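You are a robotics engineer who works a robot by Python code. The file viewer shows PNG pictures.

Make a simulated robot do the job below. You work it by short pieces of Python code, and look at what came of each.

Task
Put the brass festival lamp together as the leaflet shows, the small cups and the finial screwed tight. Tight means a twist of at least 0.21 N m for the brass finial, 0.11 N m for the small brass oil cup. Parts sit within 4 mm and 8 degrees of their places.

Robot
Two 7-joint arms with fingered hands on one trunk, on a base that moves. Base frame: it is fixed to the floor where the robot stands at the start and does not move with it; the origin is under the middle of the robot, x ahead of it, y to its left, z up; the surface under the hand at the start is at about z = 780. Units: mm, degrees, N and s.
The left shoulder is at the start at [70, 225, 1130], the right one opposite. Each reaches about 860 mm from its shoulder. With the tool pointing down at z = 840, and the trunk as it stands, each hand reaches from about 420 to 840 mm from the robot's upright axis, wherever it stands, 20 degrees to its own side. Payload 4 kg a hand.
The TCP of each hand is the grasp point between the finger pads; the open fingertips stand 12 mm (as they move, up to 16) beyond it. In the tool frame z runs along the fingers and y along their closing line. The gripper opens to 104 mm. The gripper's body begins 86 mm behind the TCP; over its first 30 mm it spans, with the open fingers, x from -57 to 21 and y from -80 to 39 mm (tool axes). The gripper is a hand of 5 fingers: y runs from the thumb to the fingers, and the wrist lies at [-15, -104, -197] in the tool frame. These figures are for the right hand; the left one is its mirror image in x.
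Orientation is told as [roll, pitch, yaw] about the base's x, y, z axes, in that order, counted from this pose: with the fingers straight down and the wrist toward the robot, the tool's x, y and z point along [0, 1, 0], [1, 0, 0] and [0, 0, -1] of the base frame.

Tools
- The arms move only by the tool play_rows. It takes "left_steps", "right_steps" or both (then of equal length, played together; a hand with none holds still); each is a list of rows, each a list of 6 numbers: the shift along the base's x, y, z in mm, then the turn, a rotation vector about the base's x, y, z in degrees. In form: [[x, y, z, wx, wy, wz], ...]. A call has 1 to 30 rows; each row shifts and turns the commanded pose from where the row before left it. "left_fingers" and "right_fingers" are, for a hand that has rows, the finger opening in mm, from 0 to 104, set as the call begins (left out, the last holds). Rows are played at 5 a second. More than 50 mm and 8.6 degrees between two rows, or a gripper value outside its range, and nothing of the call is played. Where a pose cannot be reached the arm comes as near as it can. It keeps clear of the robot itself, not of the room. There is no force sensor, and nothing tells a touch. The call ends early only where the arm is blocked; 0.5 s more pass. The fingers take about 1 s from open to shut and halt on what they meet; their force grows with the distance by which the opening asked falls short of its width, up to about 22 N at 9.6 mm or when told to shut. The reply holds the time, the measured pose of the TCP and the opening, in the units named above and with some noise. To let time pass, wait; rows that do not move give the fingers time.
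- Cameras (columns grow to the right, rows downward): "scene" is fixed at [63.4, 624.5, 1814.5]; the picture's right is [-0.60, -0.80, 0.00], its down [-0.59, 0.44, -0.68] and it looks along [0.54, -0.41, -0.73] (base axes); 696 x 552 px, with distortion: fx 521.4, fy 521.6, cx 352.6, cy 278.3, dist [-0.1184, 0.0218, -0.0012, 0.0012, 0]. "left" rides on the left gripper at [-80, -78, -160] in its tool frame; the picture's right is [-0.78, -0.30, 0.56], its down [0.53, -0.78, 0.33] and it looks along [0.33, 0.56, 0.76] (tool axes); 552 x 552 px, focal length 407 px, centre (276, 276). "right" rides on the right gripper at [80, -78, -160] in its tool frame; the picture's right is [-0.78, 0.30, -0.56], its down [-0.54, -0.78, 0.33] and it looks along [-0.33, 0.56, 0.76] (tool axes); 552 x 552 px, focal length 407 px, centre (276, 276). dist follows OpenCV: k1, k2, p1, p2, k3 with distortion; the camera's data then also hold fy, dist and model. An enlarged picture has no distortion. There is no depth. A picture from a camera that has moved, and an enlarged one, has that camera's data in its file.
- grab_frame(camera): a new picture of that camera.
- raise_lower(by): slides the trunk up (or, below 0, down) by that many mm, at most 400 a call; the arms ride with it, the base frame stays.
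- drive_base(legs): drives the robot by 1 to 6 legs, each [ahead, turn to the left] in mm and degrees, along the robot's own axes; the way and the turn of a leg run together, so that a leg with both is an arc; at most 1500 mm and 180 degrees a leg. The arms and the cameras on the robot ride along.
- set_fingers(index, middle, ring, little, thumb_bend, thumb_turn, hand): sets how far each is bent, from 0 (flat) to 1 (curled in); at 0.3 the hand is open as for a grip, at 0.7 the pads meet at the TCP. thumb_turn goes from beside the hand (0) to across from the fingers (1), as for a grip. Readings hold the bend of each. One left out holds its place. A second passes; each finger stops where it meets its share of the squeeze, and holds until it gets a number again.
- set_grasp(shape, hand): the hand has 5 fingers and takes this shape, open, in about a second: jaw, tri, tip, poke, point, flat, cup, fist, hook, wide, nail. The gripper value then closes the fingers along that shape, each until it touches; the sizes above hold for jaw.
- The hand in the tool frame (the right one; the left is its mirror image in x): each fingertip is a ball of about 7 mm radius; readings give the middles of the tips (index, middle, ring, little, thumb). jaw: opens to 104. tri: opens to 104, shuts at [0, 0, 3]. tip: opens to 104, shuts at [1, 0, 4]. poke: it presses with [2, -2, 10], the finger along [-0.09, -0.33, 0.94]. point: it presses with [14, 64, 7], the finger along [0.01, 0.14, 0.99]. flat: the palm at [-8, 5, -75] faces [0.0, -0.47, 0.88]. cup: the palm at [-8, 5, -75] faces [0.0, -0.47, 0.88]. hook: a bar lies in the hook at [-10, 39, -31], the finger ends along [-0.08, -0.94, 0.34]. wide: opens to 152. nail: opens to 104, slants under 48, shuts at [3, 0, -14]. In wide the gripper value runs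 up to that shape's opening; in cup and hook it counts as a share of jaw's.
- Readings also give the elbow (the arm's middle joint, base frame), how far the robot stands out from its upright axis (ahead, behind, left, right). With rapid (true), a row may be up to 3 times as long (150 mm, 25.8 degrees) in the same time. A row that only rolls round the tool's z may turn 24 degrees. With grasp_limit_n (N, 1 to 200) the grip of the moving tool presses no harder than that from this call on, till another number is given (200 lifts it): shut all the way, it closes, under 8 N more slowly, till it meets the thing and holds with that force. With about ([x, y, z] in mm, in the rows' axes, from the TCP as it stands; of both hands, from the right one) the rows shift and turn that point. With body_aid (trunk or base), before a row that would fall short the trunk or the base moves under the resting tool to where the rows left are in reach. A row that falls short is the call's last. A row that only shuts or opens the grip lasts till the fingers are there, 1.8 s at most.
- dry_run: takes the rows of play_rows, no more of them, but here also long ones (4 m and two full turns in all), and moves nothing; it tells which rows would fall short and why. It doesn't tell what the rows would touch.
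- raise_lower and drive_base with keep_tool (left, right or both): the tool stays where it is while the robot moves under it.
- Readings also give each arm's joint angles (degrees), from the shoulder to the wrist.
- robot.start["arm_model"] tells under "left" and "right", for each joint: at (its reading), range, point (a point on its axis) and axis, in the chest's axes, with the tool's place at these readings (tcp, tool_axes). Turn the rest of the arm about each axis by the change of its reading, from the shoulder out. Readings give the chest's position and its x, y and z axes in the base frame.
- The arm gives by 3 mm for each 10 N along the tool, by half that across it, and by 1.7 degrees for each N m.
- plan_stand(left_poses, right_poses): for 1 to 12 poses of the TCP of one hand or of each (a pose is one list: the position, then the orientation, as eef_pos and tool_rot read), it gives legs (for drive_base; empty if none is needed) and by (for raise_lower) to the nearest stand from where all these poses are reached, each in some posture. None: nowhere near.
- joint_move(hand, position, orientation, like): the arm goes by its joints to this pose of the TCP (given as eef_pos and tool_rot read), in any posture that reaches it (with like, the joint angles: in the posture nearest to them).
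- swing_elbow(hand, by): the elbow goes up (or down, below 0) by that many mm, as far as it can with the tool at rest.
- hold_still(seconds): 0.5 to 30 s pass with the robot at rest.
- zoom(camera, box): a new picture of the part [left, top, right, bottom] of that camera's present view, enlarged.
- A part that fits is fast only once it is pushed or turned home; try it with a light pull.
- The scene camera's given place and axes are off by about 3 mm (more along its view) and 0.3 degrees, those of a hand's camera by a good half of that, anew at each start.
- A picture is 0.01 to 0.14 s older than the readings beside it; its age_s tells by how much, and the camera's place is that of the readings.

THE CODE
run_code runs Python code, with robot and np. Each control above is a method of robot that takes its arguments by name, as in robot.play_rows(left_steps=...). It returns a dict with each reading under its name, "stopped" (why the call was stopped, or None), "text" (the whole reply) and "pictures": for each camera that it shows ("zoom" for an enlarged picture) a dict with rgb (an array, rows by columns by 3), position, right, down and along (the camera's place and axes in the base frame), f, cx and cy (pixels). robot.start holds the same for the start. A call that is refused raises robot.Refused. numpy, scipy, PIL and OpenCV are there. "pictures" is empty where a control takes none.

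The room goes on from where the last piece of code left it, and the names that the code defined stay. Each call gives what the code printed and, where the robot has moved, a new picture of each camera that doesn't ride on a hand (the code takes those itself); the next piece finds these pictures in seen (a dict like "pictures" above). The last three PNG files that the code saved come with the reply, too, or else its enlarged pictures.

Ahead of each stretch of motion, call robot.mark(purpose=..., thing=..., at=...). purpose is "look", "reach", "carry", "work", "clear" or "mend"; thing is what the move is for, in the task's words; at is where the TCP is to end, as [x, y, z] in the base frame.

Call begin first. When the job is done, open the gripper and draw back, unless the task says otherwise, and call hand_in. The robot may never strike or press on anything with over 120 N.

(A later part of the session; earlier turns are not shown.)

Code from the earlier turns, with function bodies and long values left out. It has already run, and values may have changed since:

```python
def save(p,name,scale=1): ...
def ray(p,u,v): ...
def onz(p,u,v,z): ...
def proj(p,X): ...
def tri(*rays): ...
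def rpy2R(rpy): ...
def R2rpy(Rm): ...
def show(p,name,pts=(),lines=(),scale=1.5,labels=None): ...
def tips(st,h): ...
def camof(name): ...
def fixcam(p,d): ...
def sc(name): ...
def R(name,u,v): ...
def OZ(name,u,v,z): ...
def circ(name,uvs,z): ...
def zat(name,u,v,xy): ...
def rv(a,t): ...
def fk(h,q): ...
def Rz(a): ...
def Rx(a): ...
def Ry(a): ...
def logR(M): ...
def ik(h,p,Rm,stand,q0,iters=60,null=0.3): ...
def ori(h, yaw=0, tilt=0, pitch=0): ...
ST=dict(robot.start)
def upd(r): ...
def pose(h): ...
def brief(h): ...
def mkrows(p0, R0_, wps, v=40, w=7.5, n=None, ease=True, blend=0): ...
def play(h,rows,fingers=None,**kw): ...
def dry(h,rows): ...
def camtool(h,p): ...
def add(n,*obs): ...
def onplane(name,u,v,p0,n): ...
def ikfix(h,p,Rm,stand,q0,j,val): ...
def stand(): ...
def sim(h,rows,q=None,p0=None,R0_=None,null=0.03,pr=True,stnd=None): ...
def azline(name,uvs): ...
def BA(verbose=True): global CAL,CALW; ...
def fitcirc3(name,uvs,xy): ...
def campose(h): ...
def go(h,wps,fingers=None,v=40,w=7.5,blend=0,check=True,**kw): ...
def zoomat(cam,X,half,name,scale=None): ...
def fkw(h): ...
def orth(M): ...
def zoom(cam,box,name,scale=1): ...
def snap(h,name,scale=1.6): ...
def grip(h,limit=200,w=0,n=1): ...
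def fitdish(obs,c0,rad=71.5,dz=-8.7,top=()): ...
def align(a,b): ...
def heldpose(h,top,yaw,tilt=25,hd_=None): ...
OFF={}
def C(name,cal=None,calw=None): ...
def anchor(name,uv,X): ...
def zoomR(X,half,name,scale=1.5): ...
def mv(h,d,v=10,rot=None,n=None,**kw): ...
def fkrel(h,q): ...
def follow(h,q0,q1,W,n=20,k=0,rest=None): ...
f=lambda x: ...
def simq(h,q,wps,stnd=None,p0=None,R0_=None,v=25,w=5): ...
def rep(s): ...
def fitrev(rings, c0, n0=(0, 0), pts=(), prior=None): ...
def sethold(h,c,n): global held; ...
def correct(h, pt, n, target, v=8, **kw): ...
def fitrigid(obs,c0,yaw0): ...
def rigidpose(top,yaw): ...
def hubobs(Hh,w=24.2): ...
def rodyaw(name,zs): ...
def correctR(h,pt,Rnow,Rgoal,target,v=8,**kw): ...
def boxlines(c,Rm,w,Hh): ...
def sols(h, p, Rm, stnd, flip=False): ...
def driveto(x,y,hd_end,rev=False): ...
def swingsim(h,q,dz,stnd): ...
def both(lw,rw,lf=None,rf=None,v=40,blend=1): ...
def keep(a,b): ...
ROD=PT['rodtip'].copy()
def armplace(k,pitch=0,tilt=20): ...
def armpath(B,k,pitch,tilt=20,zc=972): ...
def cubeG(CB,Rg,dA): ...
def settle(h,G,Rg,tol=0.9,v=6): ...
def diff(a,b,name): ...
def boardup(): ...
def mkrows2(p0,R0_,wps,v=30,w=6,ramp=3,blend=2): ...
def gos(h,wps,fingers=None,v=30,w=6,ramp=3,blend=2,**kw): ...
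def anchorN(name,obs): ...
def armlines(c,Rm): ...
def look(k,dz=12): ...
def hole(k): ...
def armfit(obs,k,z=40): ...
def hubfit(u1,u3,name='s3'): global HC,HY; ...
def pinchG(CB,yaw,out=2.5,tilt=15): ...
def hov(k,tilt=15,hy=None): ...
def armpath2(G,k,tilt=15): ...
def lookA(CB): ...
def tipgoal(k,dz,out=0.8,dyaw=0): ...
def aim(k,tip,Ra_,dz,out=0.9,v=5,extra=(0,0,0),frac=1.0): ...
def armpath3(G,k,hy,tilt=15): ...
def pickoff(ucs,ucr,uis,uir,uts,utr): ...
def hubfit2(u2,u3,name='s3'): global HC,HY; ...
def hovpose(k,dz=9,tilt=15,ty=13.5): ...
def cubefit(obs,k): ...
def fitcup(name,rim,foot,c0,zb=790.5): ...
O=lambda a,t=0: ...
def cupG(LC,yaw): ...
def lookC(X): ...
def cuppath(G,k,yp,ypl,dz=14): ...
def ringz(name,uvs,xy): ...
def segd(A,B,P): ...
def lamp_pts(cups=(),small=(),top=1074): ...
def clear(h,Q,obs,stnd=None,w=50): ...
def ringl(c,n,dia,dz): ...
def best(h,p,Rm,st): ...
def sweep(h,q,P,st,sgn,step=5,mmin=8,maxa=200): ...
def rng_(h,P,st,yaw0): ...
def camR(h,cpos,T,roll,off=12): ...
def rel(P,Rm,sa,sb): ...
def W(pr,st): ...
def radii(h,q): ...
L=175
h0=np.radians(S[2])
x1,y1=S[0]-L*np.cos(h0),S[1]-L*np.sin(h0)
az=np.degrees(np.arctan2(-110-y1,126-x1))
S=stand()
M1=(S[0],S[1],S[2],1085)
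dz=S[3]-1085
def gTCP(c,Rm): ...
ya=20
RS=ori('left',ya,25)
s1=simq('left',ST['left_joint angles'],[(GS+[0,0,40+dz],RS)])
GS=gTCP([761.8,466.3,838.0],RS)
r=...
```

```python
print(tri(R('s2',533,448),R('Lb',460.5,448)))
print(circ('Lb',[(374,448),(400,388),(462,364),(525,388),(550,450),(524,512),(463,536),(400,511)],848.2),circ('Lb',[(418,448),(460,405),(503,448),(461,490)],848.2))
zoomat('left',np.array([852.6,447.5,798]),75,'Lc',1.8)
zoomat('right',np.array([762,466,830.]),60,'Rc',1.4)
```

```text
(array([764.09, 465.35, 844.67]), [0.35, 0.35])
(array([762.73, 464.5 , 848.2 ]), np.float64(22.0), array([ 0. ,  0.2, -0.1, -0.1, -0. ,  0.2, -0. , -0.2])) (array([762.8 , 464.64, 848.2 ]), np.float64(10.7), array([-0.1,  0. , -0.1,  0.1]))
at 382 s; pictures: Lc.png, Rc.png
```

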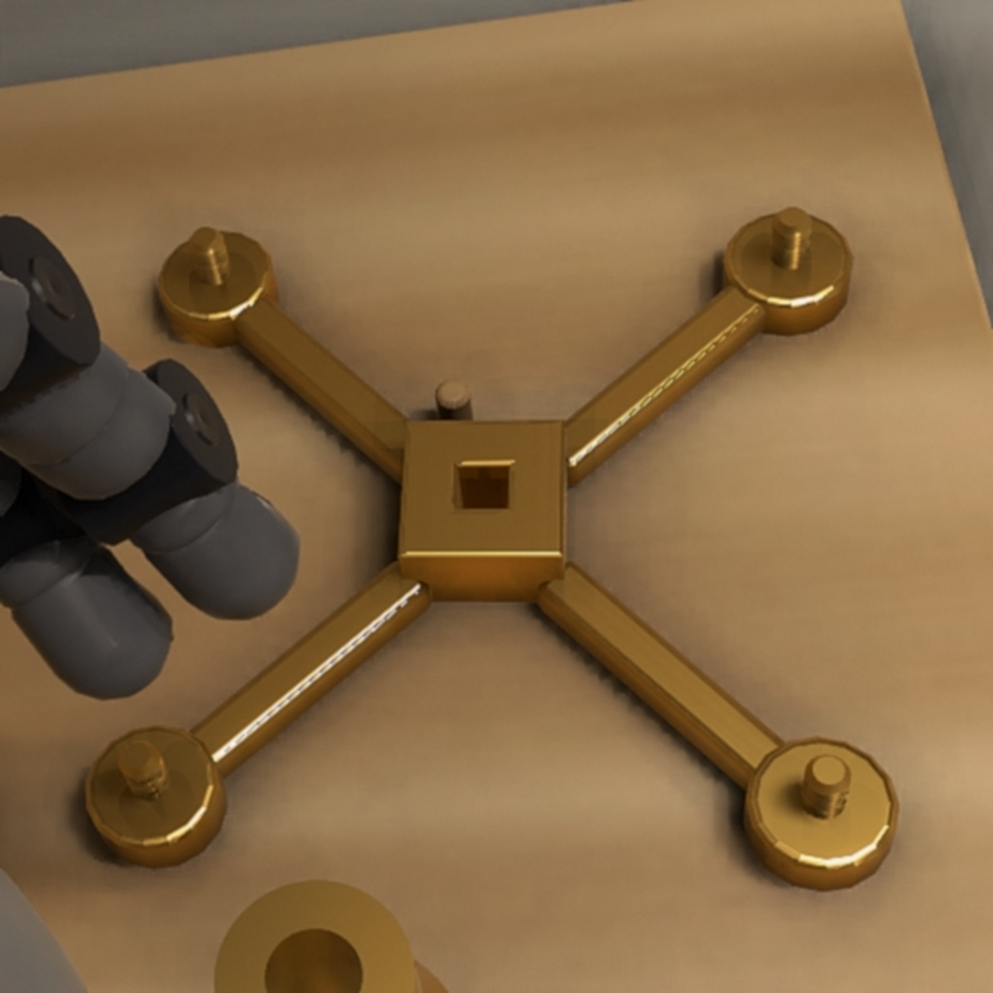

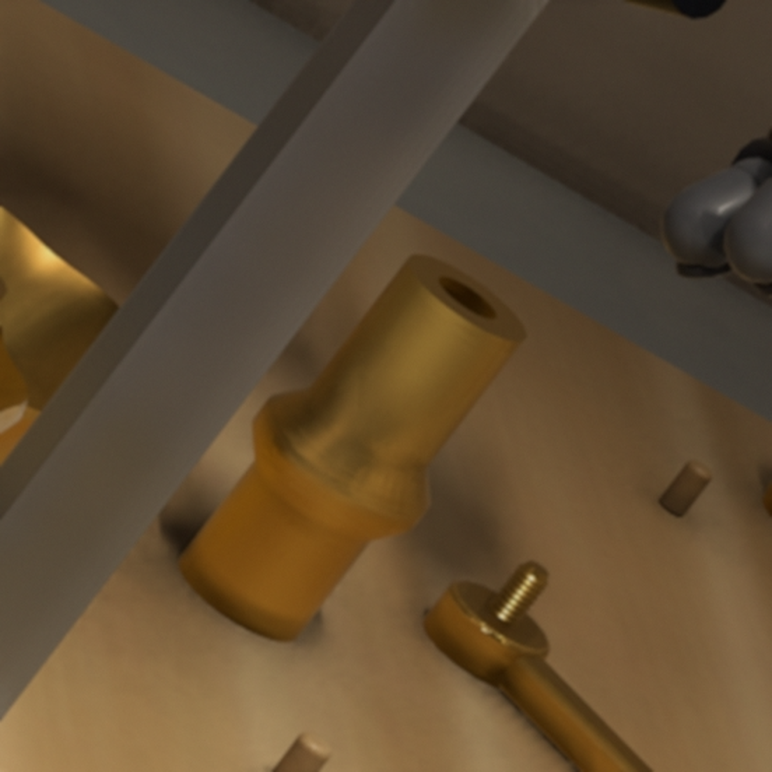

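```python
zoom('scene',[290,215,395,320],'s6',1.5)
zoom('scene',[325,180,430,285],'s7',1.5)
zoomat('right',np.array([800,100,860.]),90,'Rd',1.7)
```

```text
at 382 s; pictures: s6.png, s7.png, Rd.png
```

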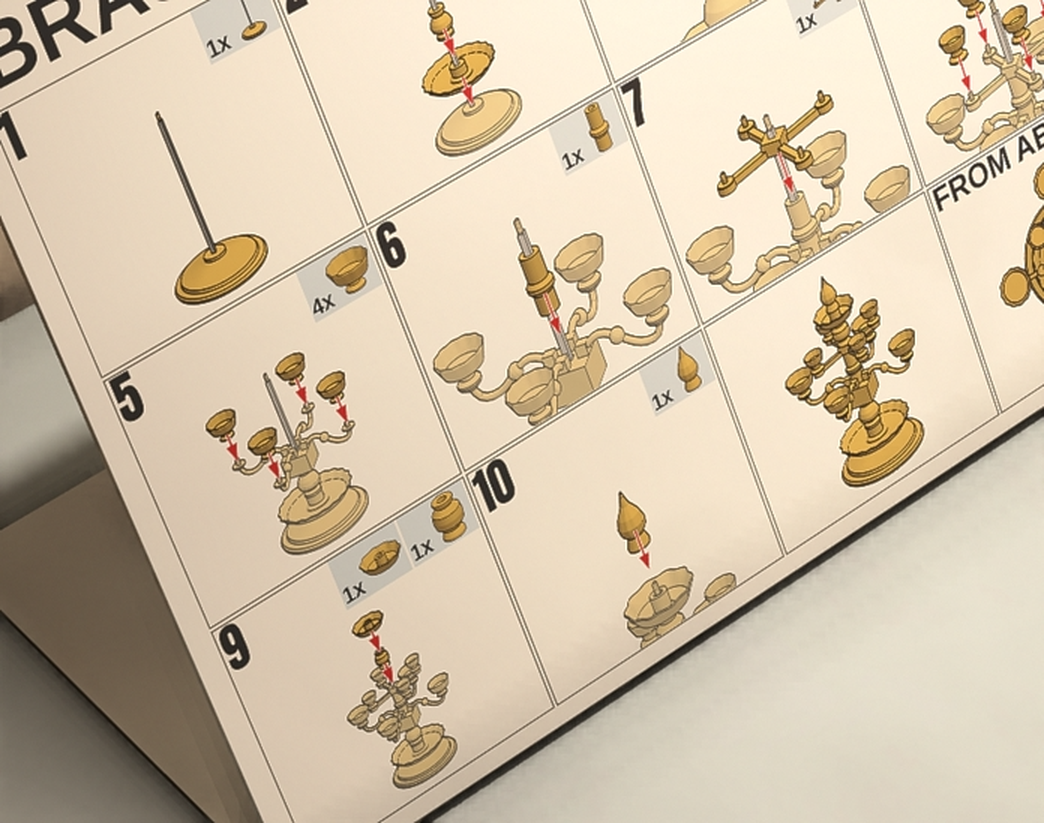

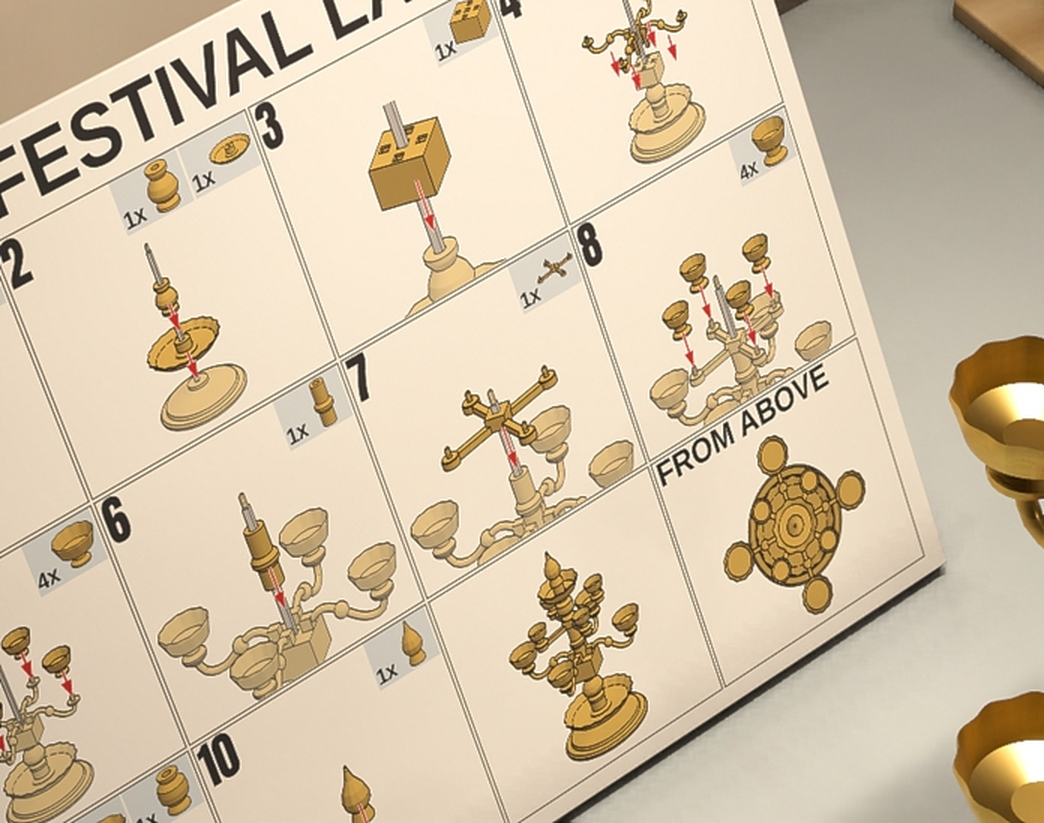

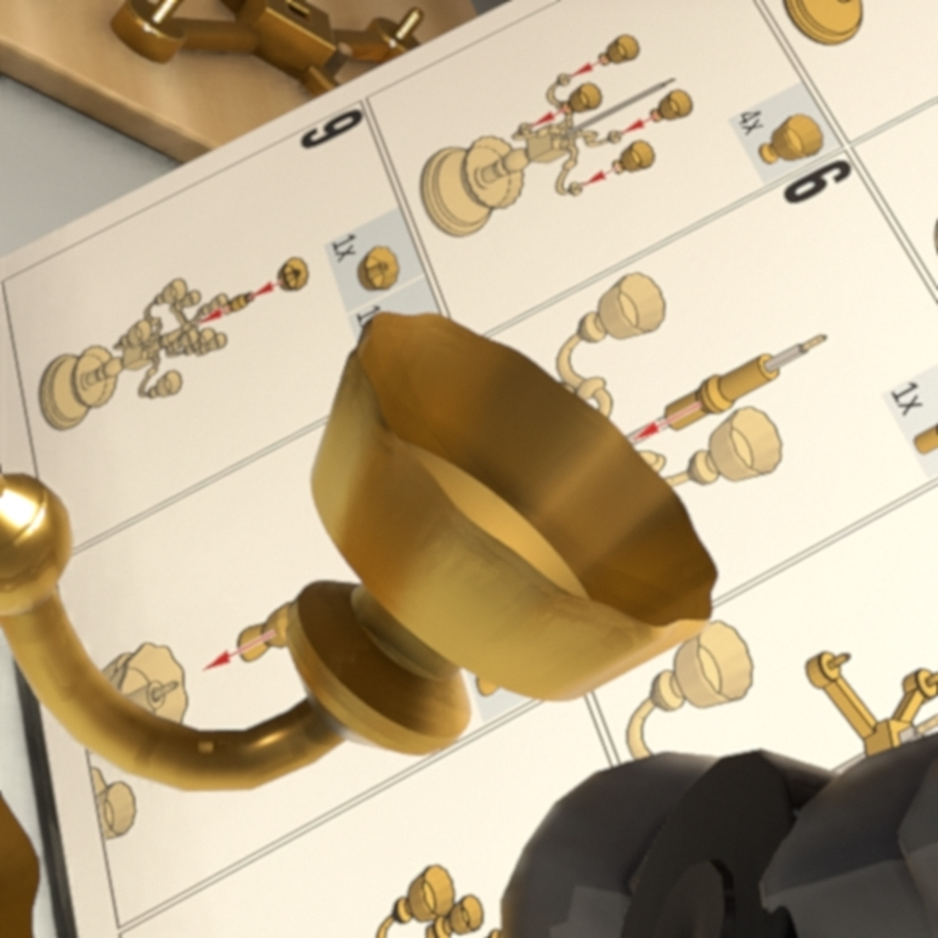

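```python
GS=np.array([763.4,465.0,836.5])-RS@np.array([0.7,0,3.]); print(GS)
robot.mark(purpose='reach',thing='sleeve',at=[float(x) for x in GS])
go('left',[(GS,RS)],v=12); P,_=pose('left'); print(P-GS)
zoomat('left',GS,50,'Lb',1.5); zoomat('right',np.array([762,466,830.]),60,'Rc',1.4)
```

```text
[763.18 465.6  839.51]
left t 383.2 [762.9, 467.6, 837.8] [-25.1, 0.2, 20.0] w 56.1 q [38.6, 60.9, -11.4, 55.0, 77.2, -62.7, 3.1] el [353.8, 394.8, 970.2]
[-0.28  2.   -1.71]
at 383 s; pictures: scene, Lb.png, Rc.png
```

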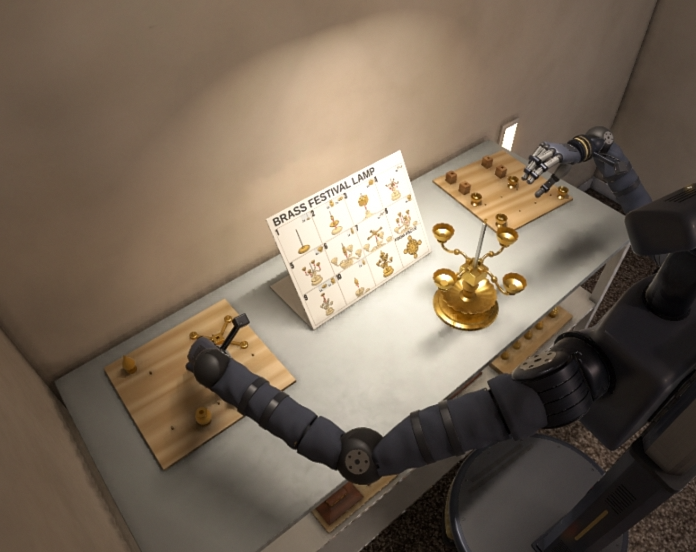

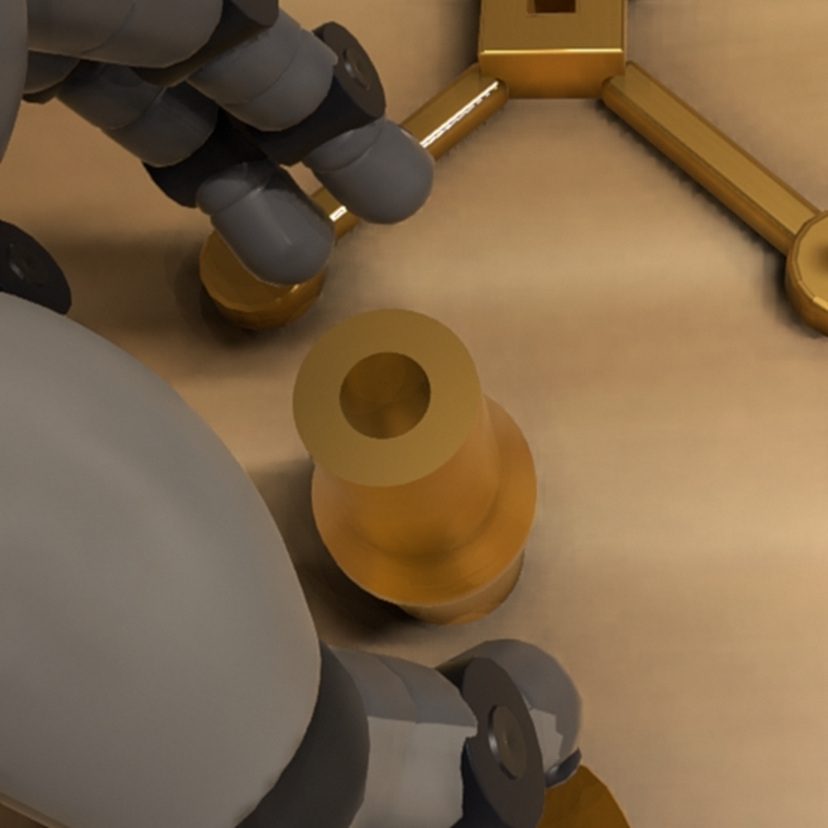

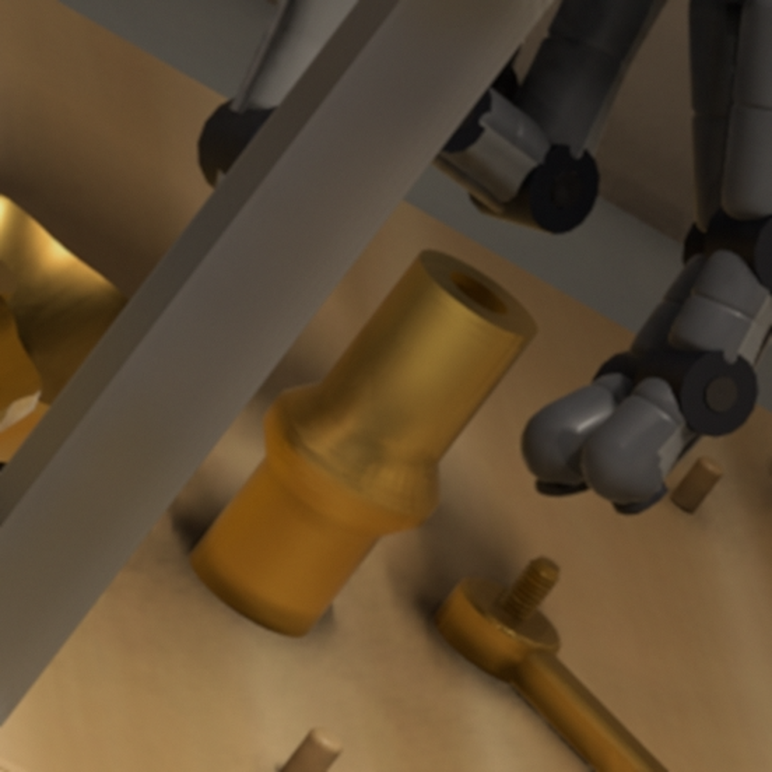

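```python
P,Rm=pose('left')
for z in (845,846.5,848.2):
    cc=circ('Lb',[(293,402),(320,337),(392,309),(455,335),(482,395),(455,460),(385,487),(320,463)],z); print(cc, 'in tool at grip height',Rm.T@(np.r_[cc[0][:2],835.5]-P))
print(ST['left_fingertips'])
```

```text
(array([763.07, 467.34, 845.  ]), np.float64(22.4), array([ 0. ,  0.2, -0. , -0.2,  0.1,  0.3, -0.1, -0.2])) in tool at grip height [0.7  0.08 2.21]
(array([762.45, 467.08, 846.5 ]), np.float64(22.2), array([ 0. ,  0.2, -0. , -0.2,  0.1,  0.3, -0.1, -0.2])) in tool at grip height [ 0.68 -0.59  2.23]
(array([761.75, 466.79, 848.2 ]), np.float64(22.0), array([ 0. ,  0.2, -0. , -0.2,  0.1,  0.3, -0.1, -0.2])) in tool at grip height [ 0.65 -1.35  2.24]
[[-9.1, 35.3, 3.9], [9.6, 35.3, 4.5], [24.7, -6.9, -55.2], [35.8, -7.7, -62.3], [-0.7, -36.3, 2.2]]
at 383 s; pictures: none, as the robot has not moved
```

```python
grip('left',14)
zoomat('left',GS,50,'Lb',1.5); zoomat('right',np.array([762,466,830.]),60,'Rc',1.4)
```

```text
left t 385.5 [762.7, 467.7, 837.5] [-25.1, 0.2, 20.0] w 13.2 q [38.5, 60.9, -11.5, 55.0, 77.1, -62.7, 3.1] el [353.8, 394.8, 970.2]
[[-9.4, 11.0, 3.6], [8.2, 14.1, 3.7], [24.6, -6.6, -59.9], [35.3, -7.7, -66.0], [-0.1, -16.9, 2.8]] [0.66, 0.65, 0.98, 0.99, 0.64, 1.0]
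at 385 s; pictures: scene, Lb.png, Rc.png
```

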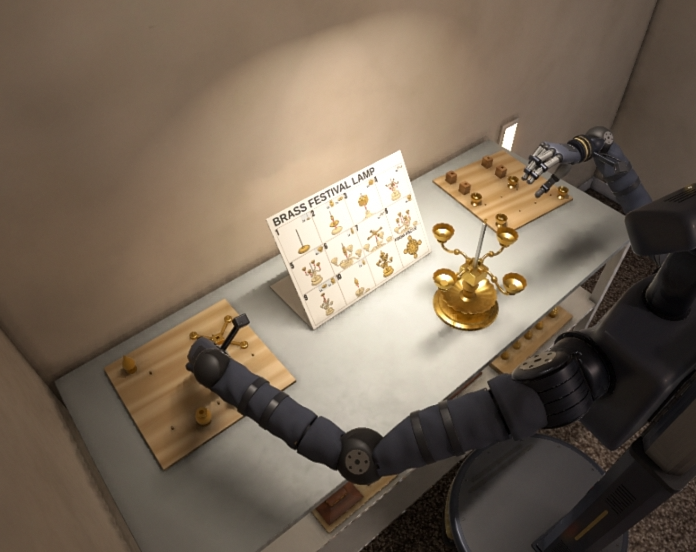

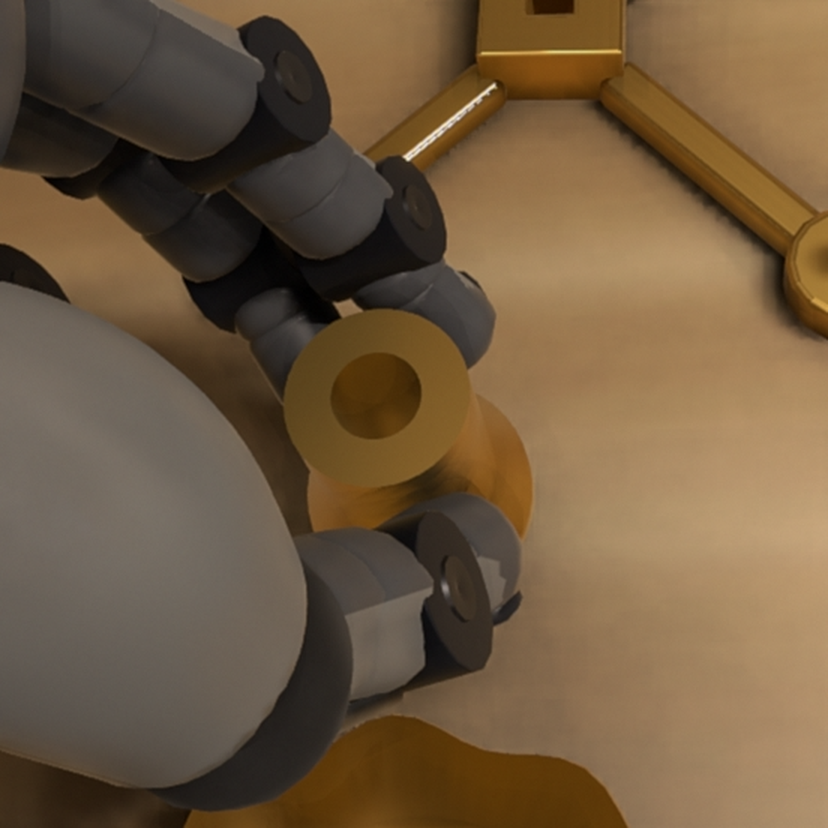

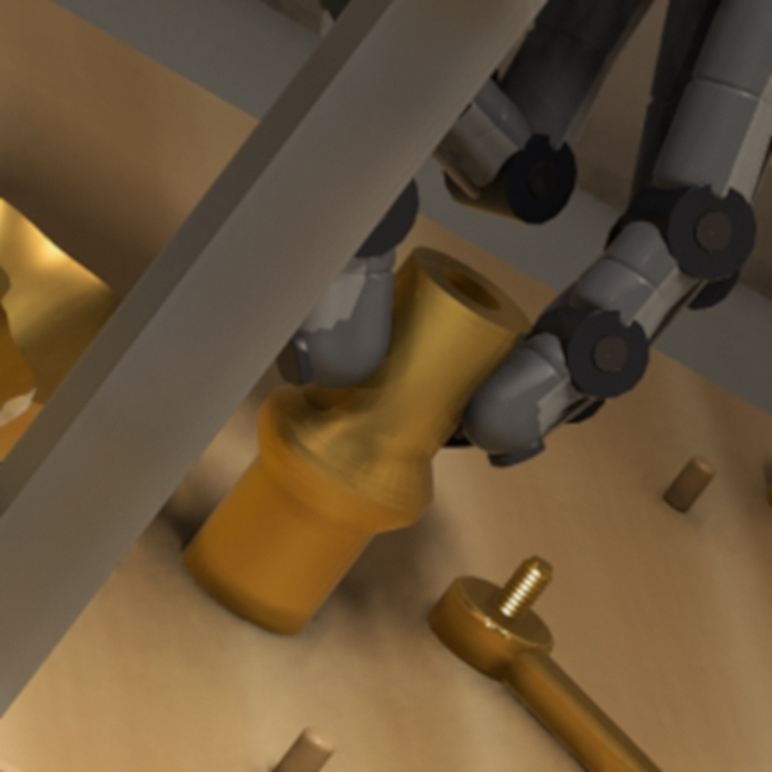

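```python
P,Rm=pose('left'); sethold('left',np.array([762.3,468.0,846.5]),np.array([0,0,1.]))
E,RE=heldpose('left',[576.5,-116,1143],-45,25); print(E)
w=[(P+[0,0,55],Rm),([700,300,1010],ori('left',5,25)),([620,20,1150],ori('left',-32,25)),(E+[4,18,14],RE),(E,RE)]
s=simq('left',ST['left_joint angles'],w); print(rep(s))
robot.mark(purpose='carry',thing='sleeve',at=[float(x) for x in E])
gos('left',w,v=36,w=6)
X=ROD+[0,0,25]
for n_ in('s5','Lb','Rb'): OFF.pop(n_,None)
zoomat('scene',X,65,'s5',1.4); zoomat('left',X,65,'Lb',1.7); zoomat('right',X,65,'Rb',1.6)
```

```text
in tool {'c': array([-3.44, -0.3 , -8.33]), 'n': array([-0.42, -0.  , -0.91])} angle to tool axis 25.1
[ 576.4  -116.49 1134.  ]
q [ 83.  23. -35. 103.  89. -99.  44.] margins [ 86.  46. 112.  41.  72.  11. 128.] err 0 minJ6 63 el_end [ 531.  212. 1061.] ymax 419 zmin 978
left t 390.8 [577.1, -115.5, 1135.3] [-25.1, -0.2, -45.0] w 12.7 q [84.5, 24.7, -38.0, 103.1, 91.3, -95.9, 43.6] el [527.2, 223.6, 1068.2]
at 391 s; pictures: scene, s5.png, Lb.png, Rb.png
```

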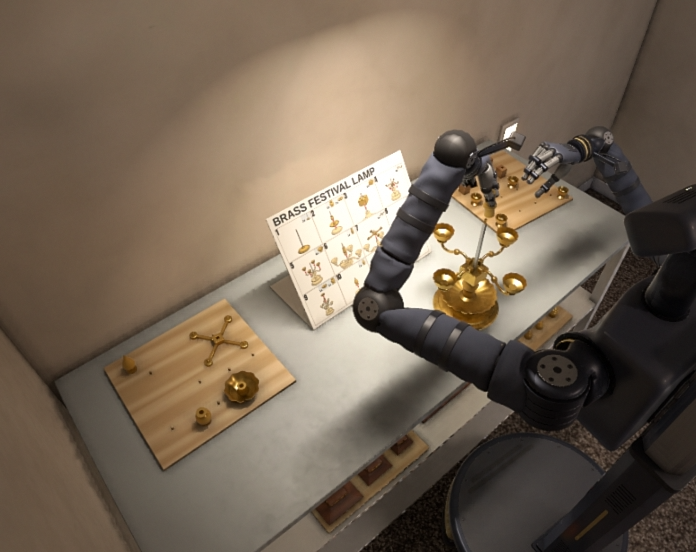

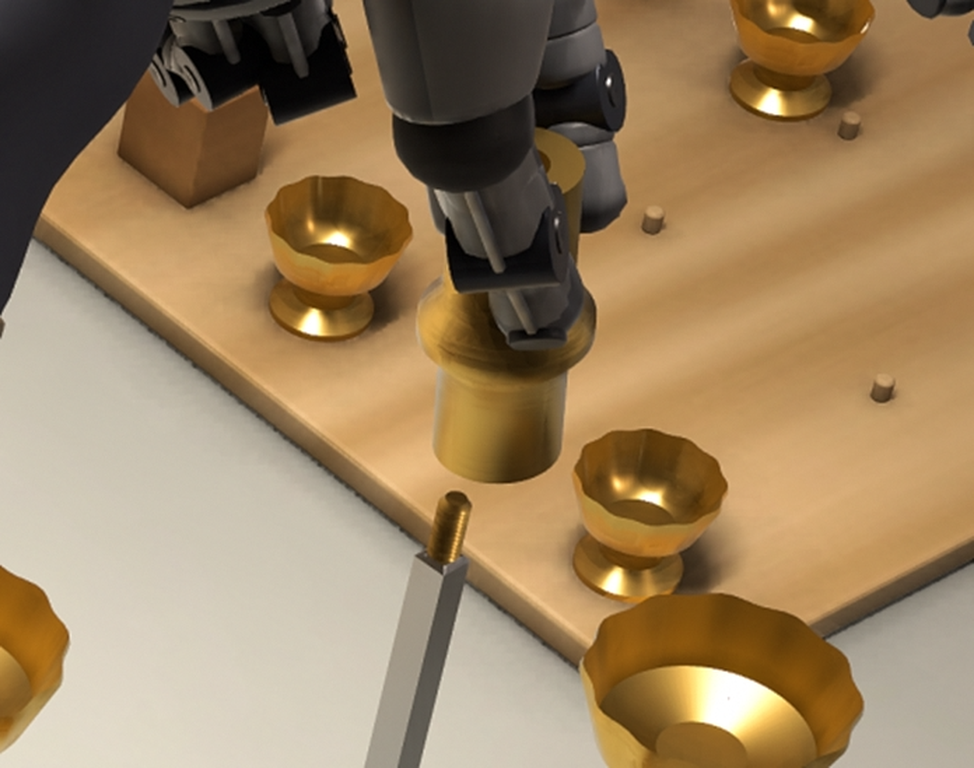

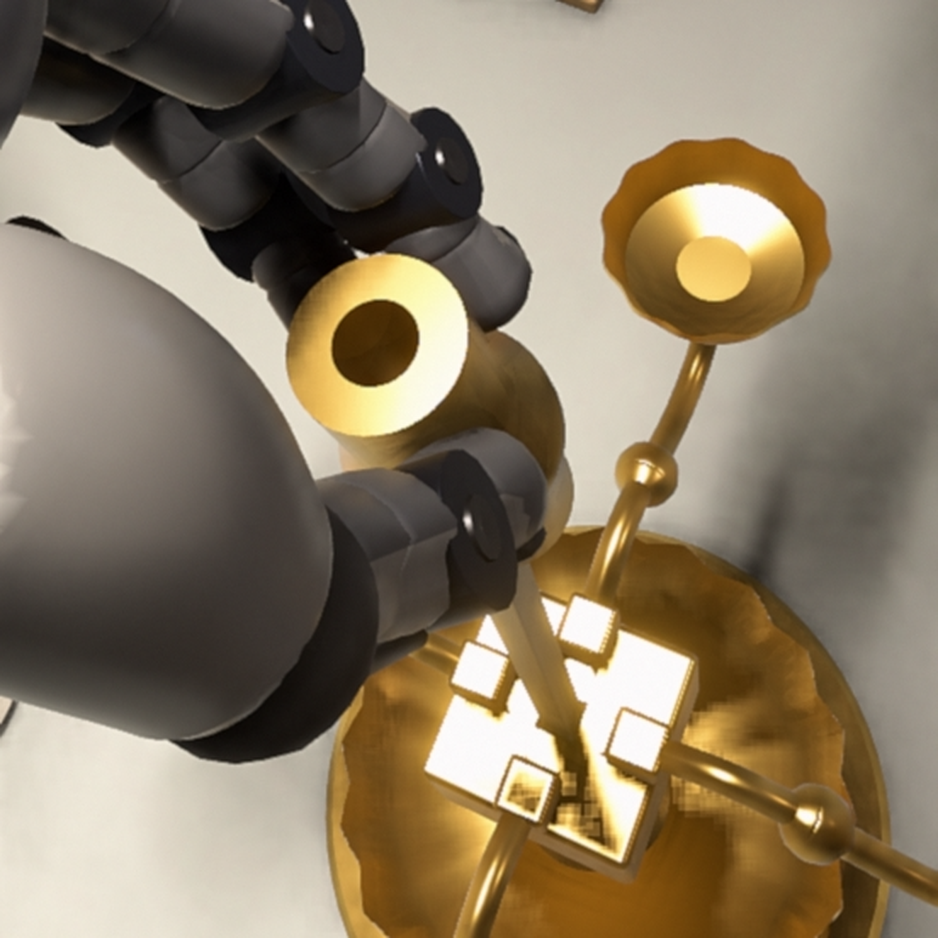

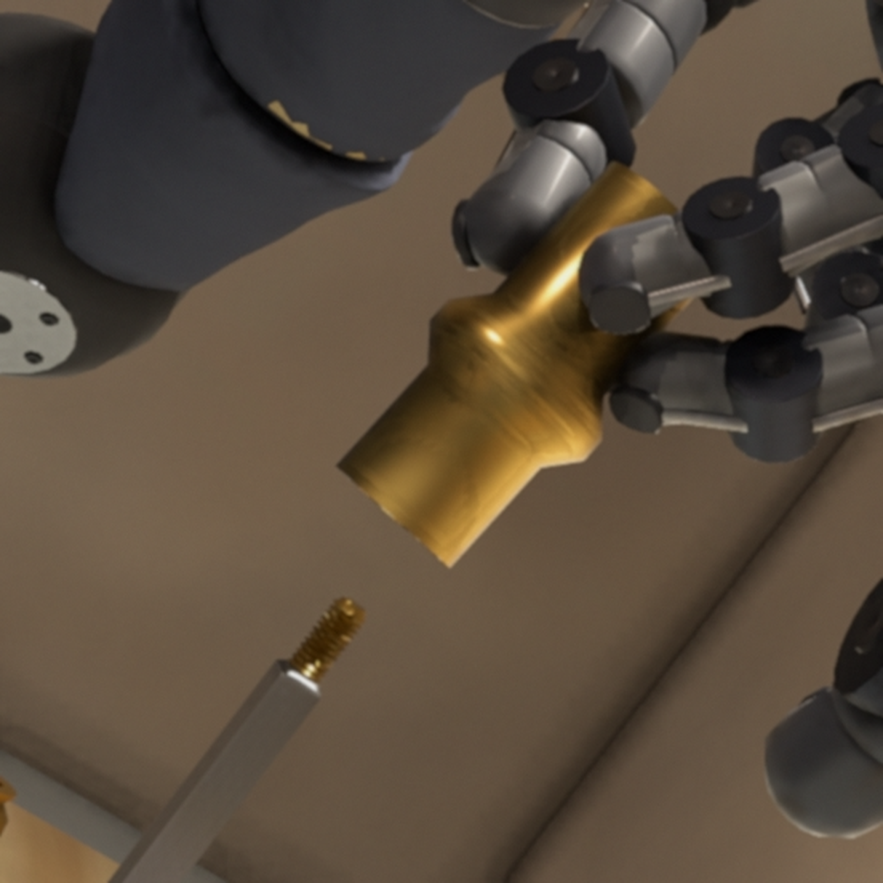

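```python
anchorN('s5',[((455,499),ROD)]); anchorN('Rb',[((351,605),ROD),((300,675),ROD-[0,0,15.5])])
b,e1=tri(R('s5',497,452),R('Rb',393.5,516.5)); m,e2=tri(R('s5',507,323),R('Rb',515,388)); t,e3=tri(R('s5',522,160),R('Rb',670,214))
print(b,e1,m,e2,t,e3); n=(t-b)/np.linalg.norm(t-b); print(n,np.linalg.norm(t-b),(m-b)/np.linalg.norm(m-b))
# left cam: anchor on the hub centre / cups
print(proj(C('Lb'),np.r_[ROD[:2],923])*1.7, circ('Lb',[(287,355),(310,285),(385,254),(445,280),(468,335),(440,405),(368,437),(310,415)],t[2]))
print(circ('Lb',[(677,269),(714,236),(751,269),(714,302)],966-18.4))
show(C('Rb'),'Rbo',pts=[b,t,ROD],lines=[ringl(t,n,22,0),ringl(t,n,22,-np.linalg.norm(t-b)),np.array([ROD,ROD+[0,0,75]])],scale=1.6)
show(C('s5'),'s5o',pts=[b,t,ROD],lines=[ringl(t,n,22,0),ringl(t,n,22,-np.linalg.norm(t-b)),np.array([ROD,ROD+[0,0,75]])],scale=1.4)
```

```text
s5 off [-0.2 -0.3  0.2] spread 0.0
Rb off [-1.9  0.7  1.2] spread 1.2
[ 571.36 -117.67 1087.07] [0.54, 0.54] [ 574.83 -117.06 1113.24] [0.13, 0.13] [ 578.09 -114.8  1147.4 ] [0.13, 0.13]
[0.11 0.05 0.99] 60.77848476079542 [0.13 0.02 0.99]
[568.53 718.14] (array([ 579.39, -112.71, 1147.4 ]), np.float64(21.5), array([-0.5,  0.1,  0.2, -0. , -0.2, -0.1,  0.3,  0.2]))
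(array([ 581.87, -222.81,  947.6 ]), np.float64(17.8), array([ 0., -0.,  0., -0.]))
at 391 s; pictures: Rbo.png, s5o.png
```

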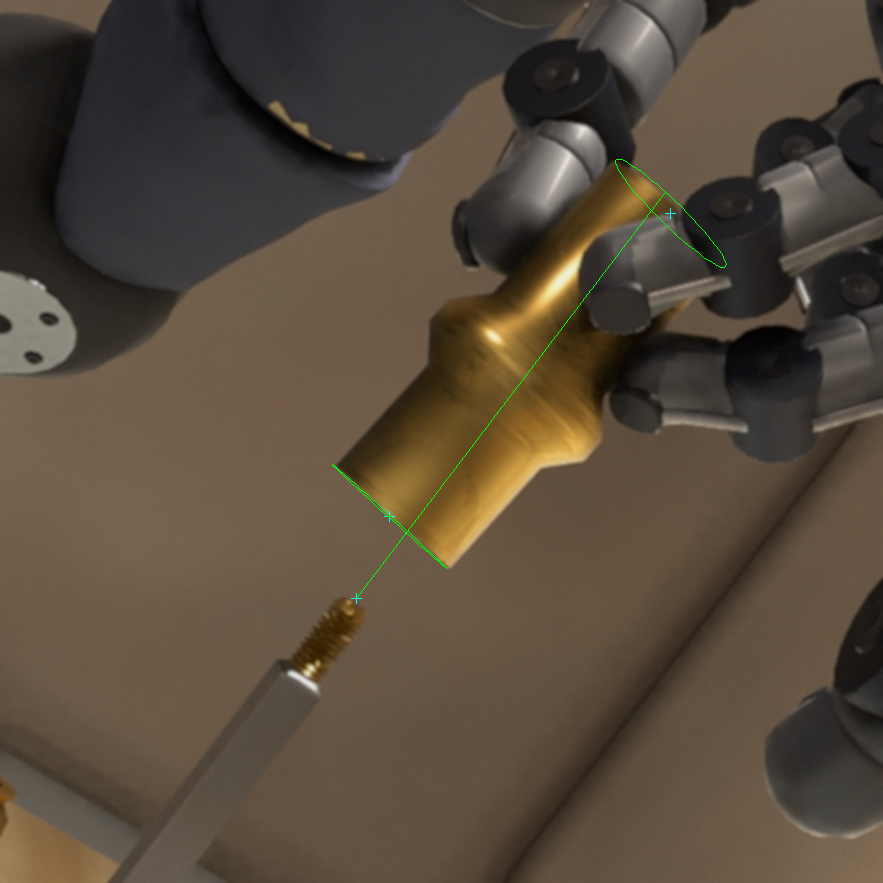

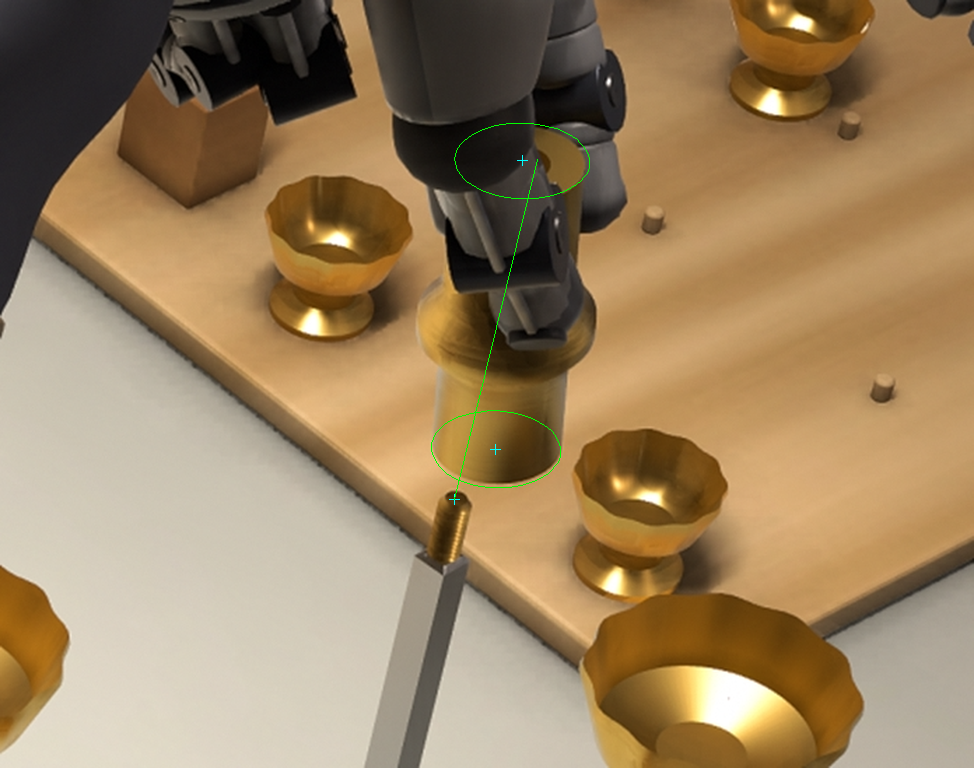

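```python
anchorN('Rb',[((351,605),ROD)])
b,e1=tri(R('s5',498,450),R('Rb',393.5,516.5)); t,e3=tri(R('s5',519,162),R('Rb',669,215)); n=(t-b)/np.linalg.norm(t-b); print(b,e1,t,e3,n)
robot.mark(purpose='carry',thing='sleeve',at=[577.,-116.,973.])
correct('left',b,n,ROD+[0,0,4],v=5)
for n_ in('s5','Lb','Rb'): OFF.pop(n_,None)
zoomat('scene',X,65,'s5',1.4); zoomat('right',X,65,'Rb',1.6)
```

```text
Rb off [-1.8  0.8  2.4] spread 0.0
[ 571.3  -117.43 1088.09] [0.86, 0.86] [ 578.1  -113.76 1148.12] [0.4, 0.4] [0.11 0.06 0.99]
left t 391.8 [577.0, -117.3, 1124.4] [-17.9, -2.5, -45.2] w 12.0 q [85.5, 25.0, -40.2, 106.8, 87.0, -96.0, 42.3] el [528.1, 222.1, 1072.9]
at 392 s; pictures: scene, s5.png, Rb.png
```

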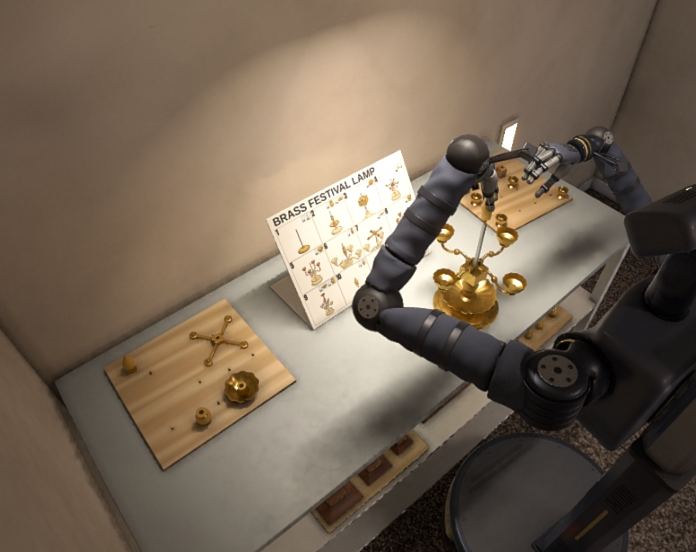

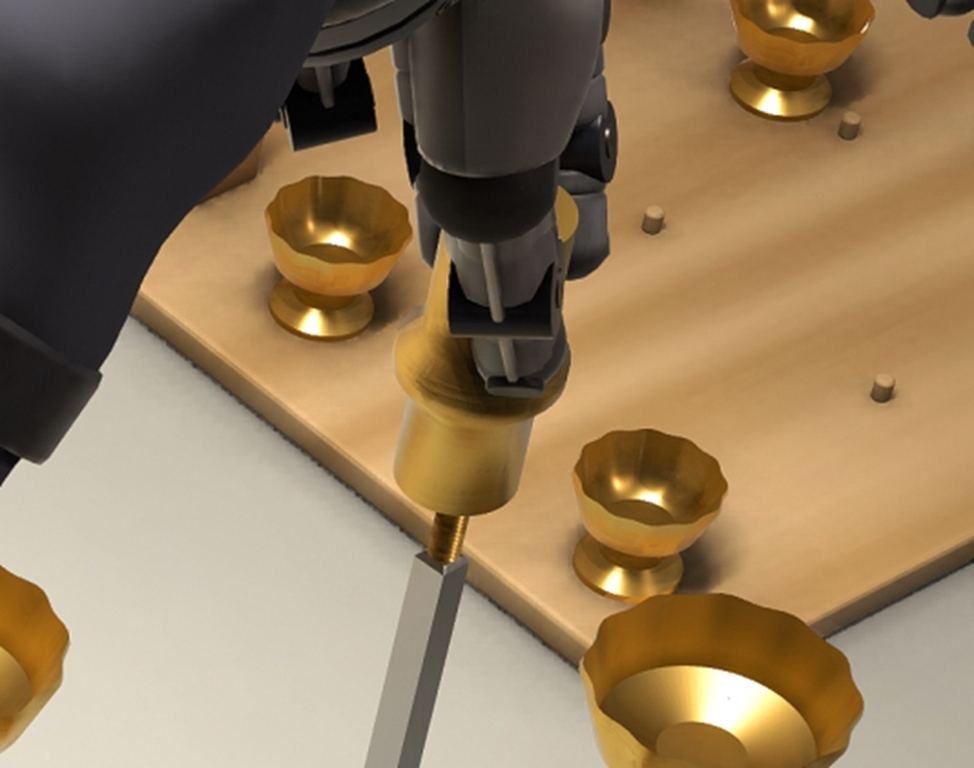

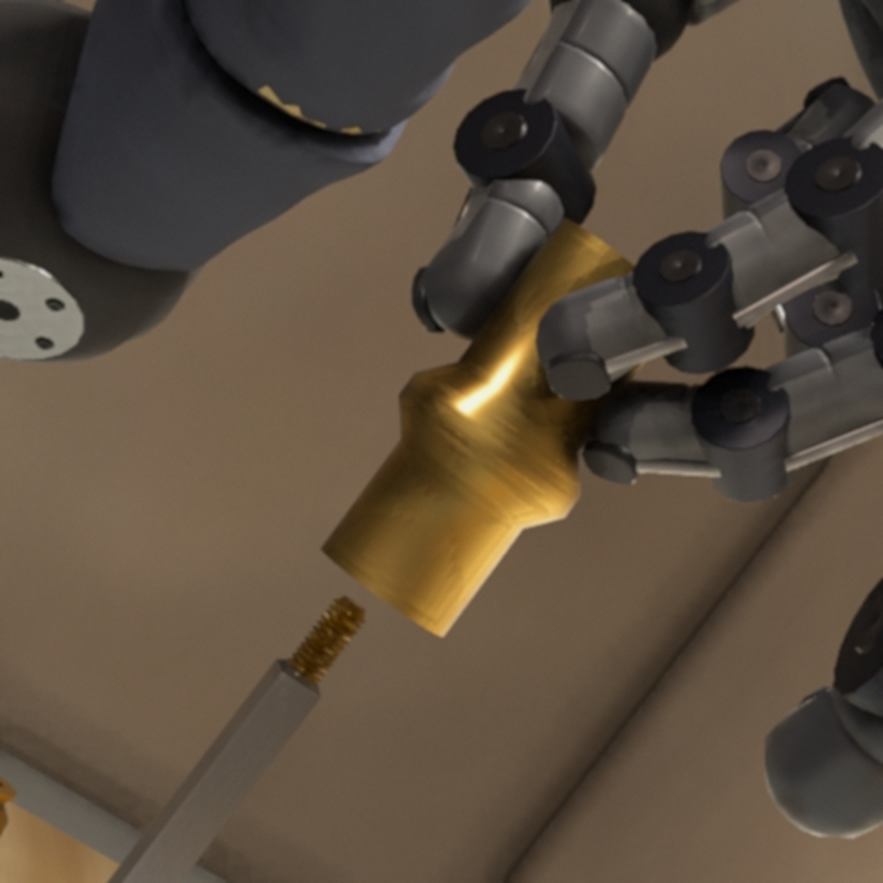

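```python
anchorN('s5',[((455,499),ROD)]); anchorN('Rb',[((351,605),ROD)])
b,e1=tri(R('s5',455.5,479),R('Rb',382,592.5)); t,e3=tri(R('s5',515,215),R('Rb',625,270)); m,e2=tri(R('s5',482,355),R('Rb',490,450)); n=(t-b)/np.linalg.norm(t-b); print(b,e1,m,e2,t,e3,n)
show(C('Rb'),'Rbo',pts=[b,t,ROD],lines=[ringl(t,n,22,0),ringl(t,n,22,-np.linalg.norm(t-b)),np.array([ROD,ROD+[0,0,75]])],scale=1.6)
```

```text
s5 off [-0.2 -0.3  0.2] spread 0.0
Rb off [-1.8  0.8  2.4] spread 0.0
[ 577.32 -115.91 1077.88] [0.68, 0.68] [ 577.72 -116.14 1104.87] [0.02, 0.02] [ 577.29 -114.74 1137.42] [0.81, 0.81] [-0.    0.02  1.  ]
at 392 s; pictures: Rbo.png
```

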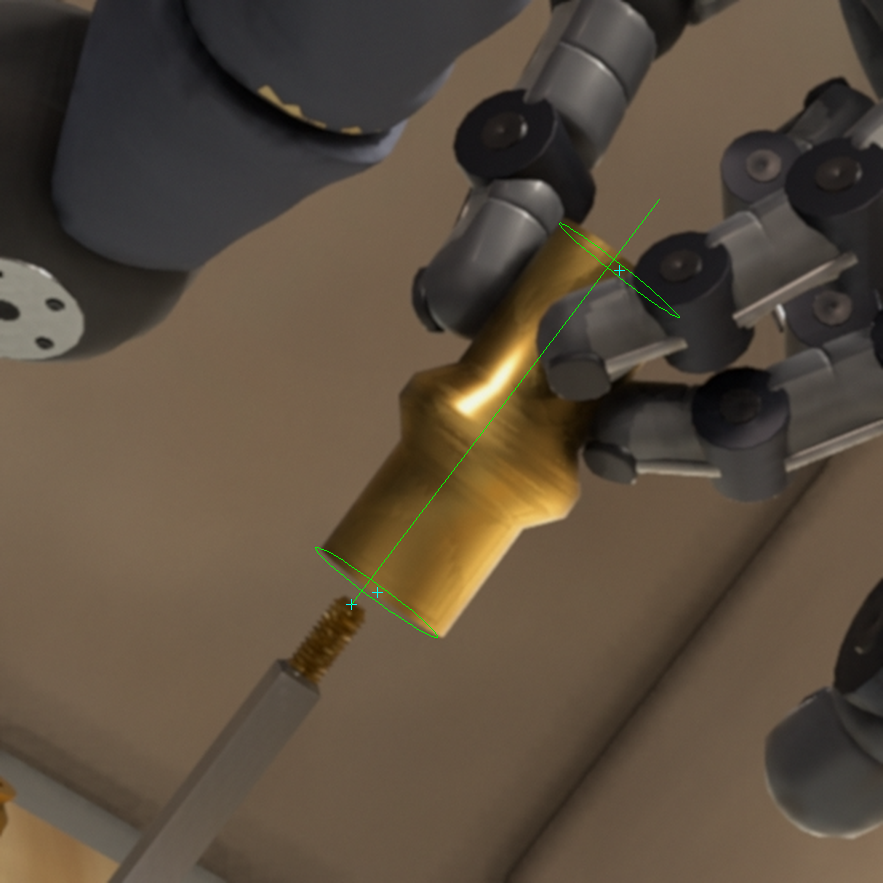

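```python
r=play('left',[[-1.6,0.8,-1,0,0,0],[-0.6,0.3,-3,0,0,0],[0,0,-4,0,0,0],[0,0,-4,0,0,0]]); brief('left')
X=ROD+[0,0,10]
zoomat('scene',X,55,'s5',1.4); zoomat('right',X,55,'Rb',1.6)
```

```text
left t 393.1 [575.7, -117.2, 1113.7] [-18.0, -2.3, -45.1] w 12.0 q [84.0, 25.7, -40.4, 108.5, 86.4, -95.4, 42.7] el [525.8, 225.1, 1066.6]
at 393 s; pictures: scene, s5.png, Rb.png
```

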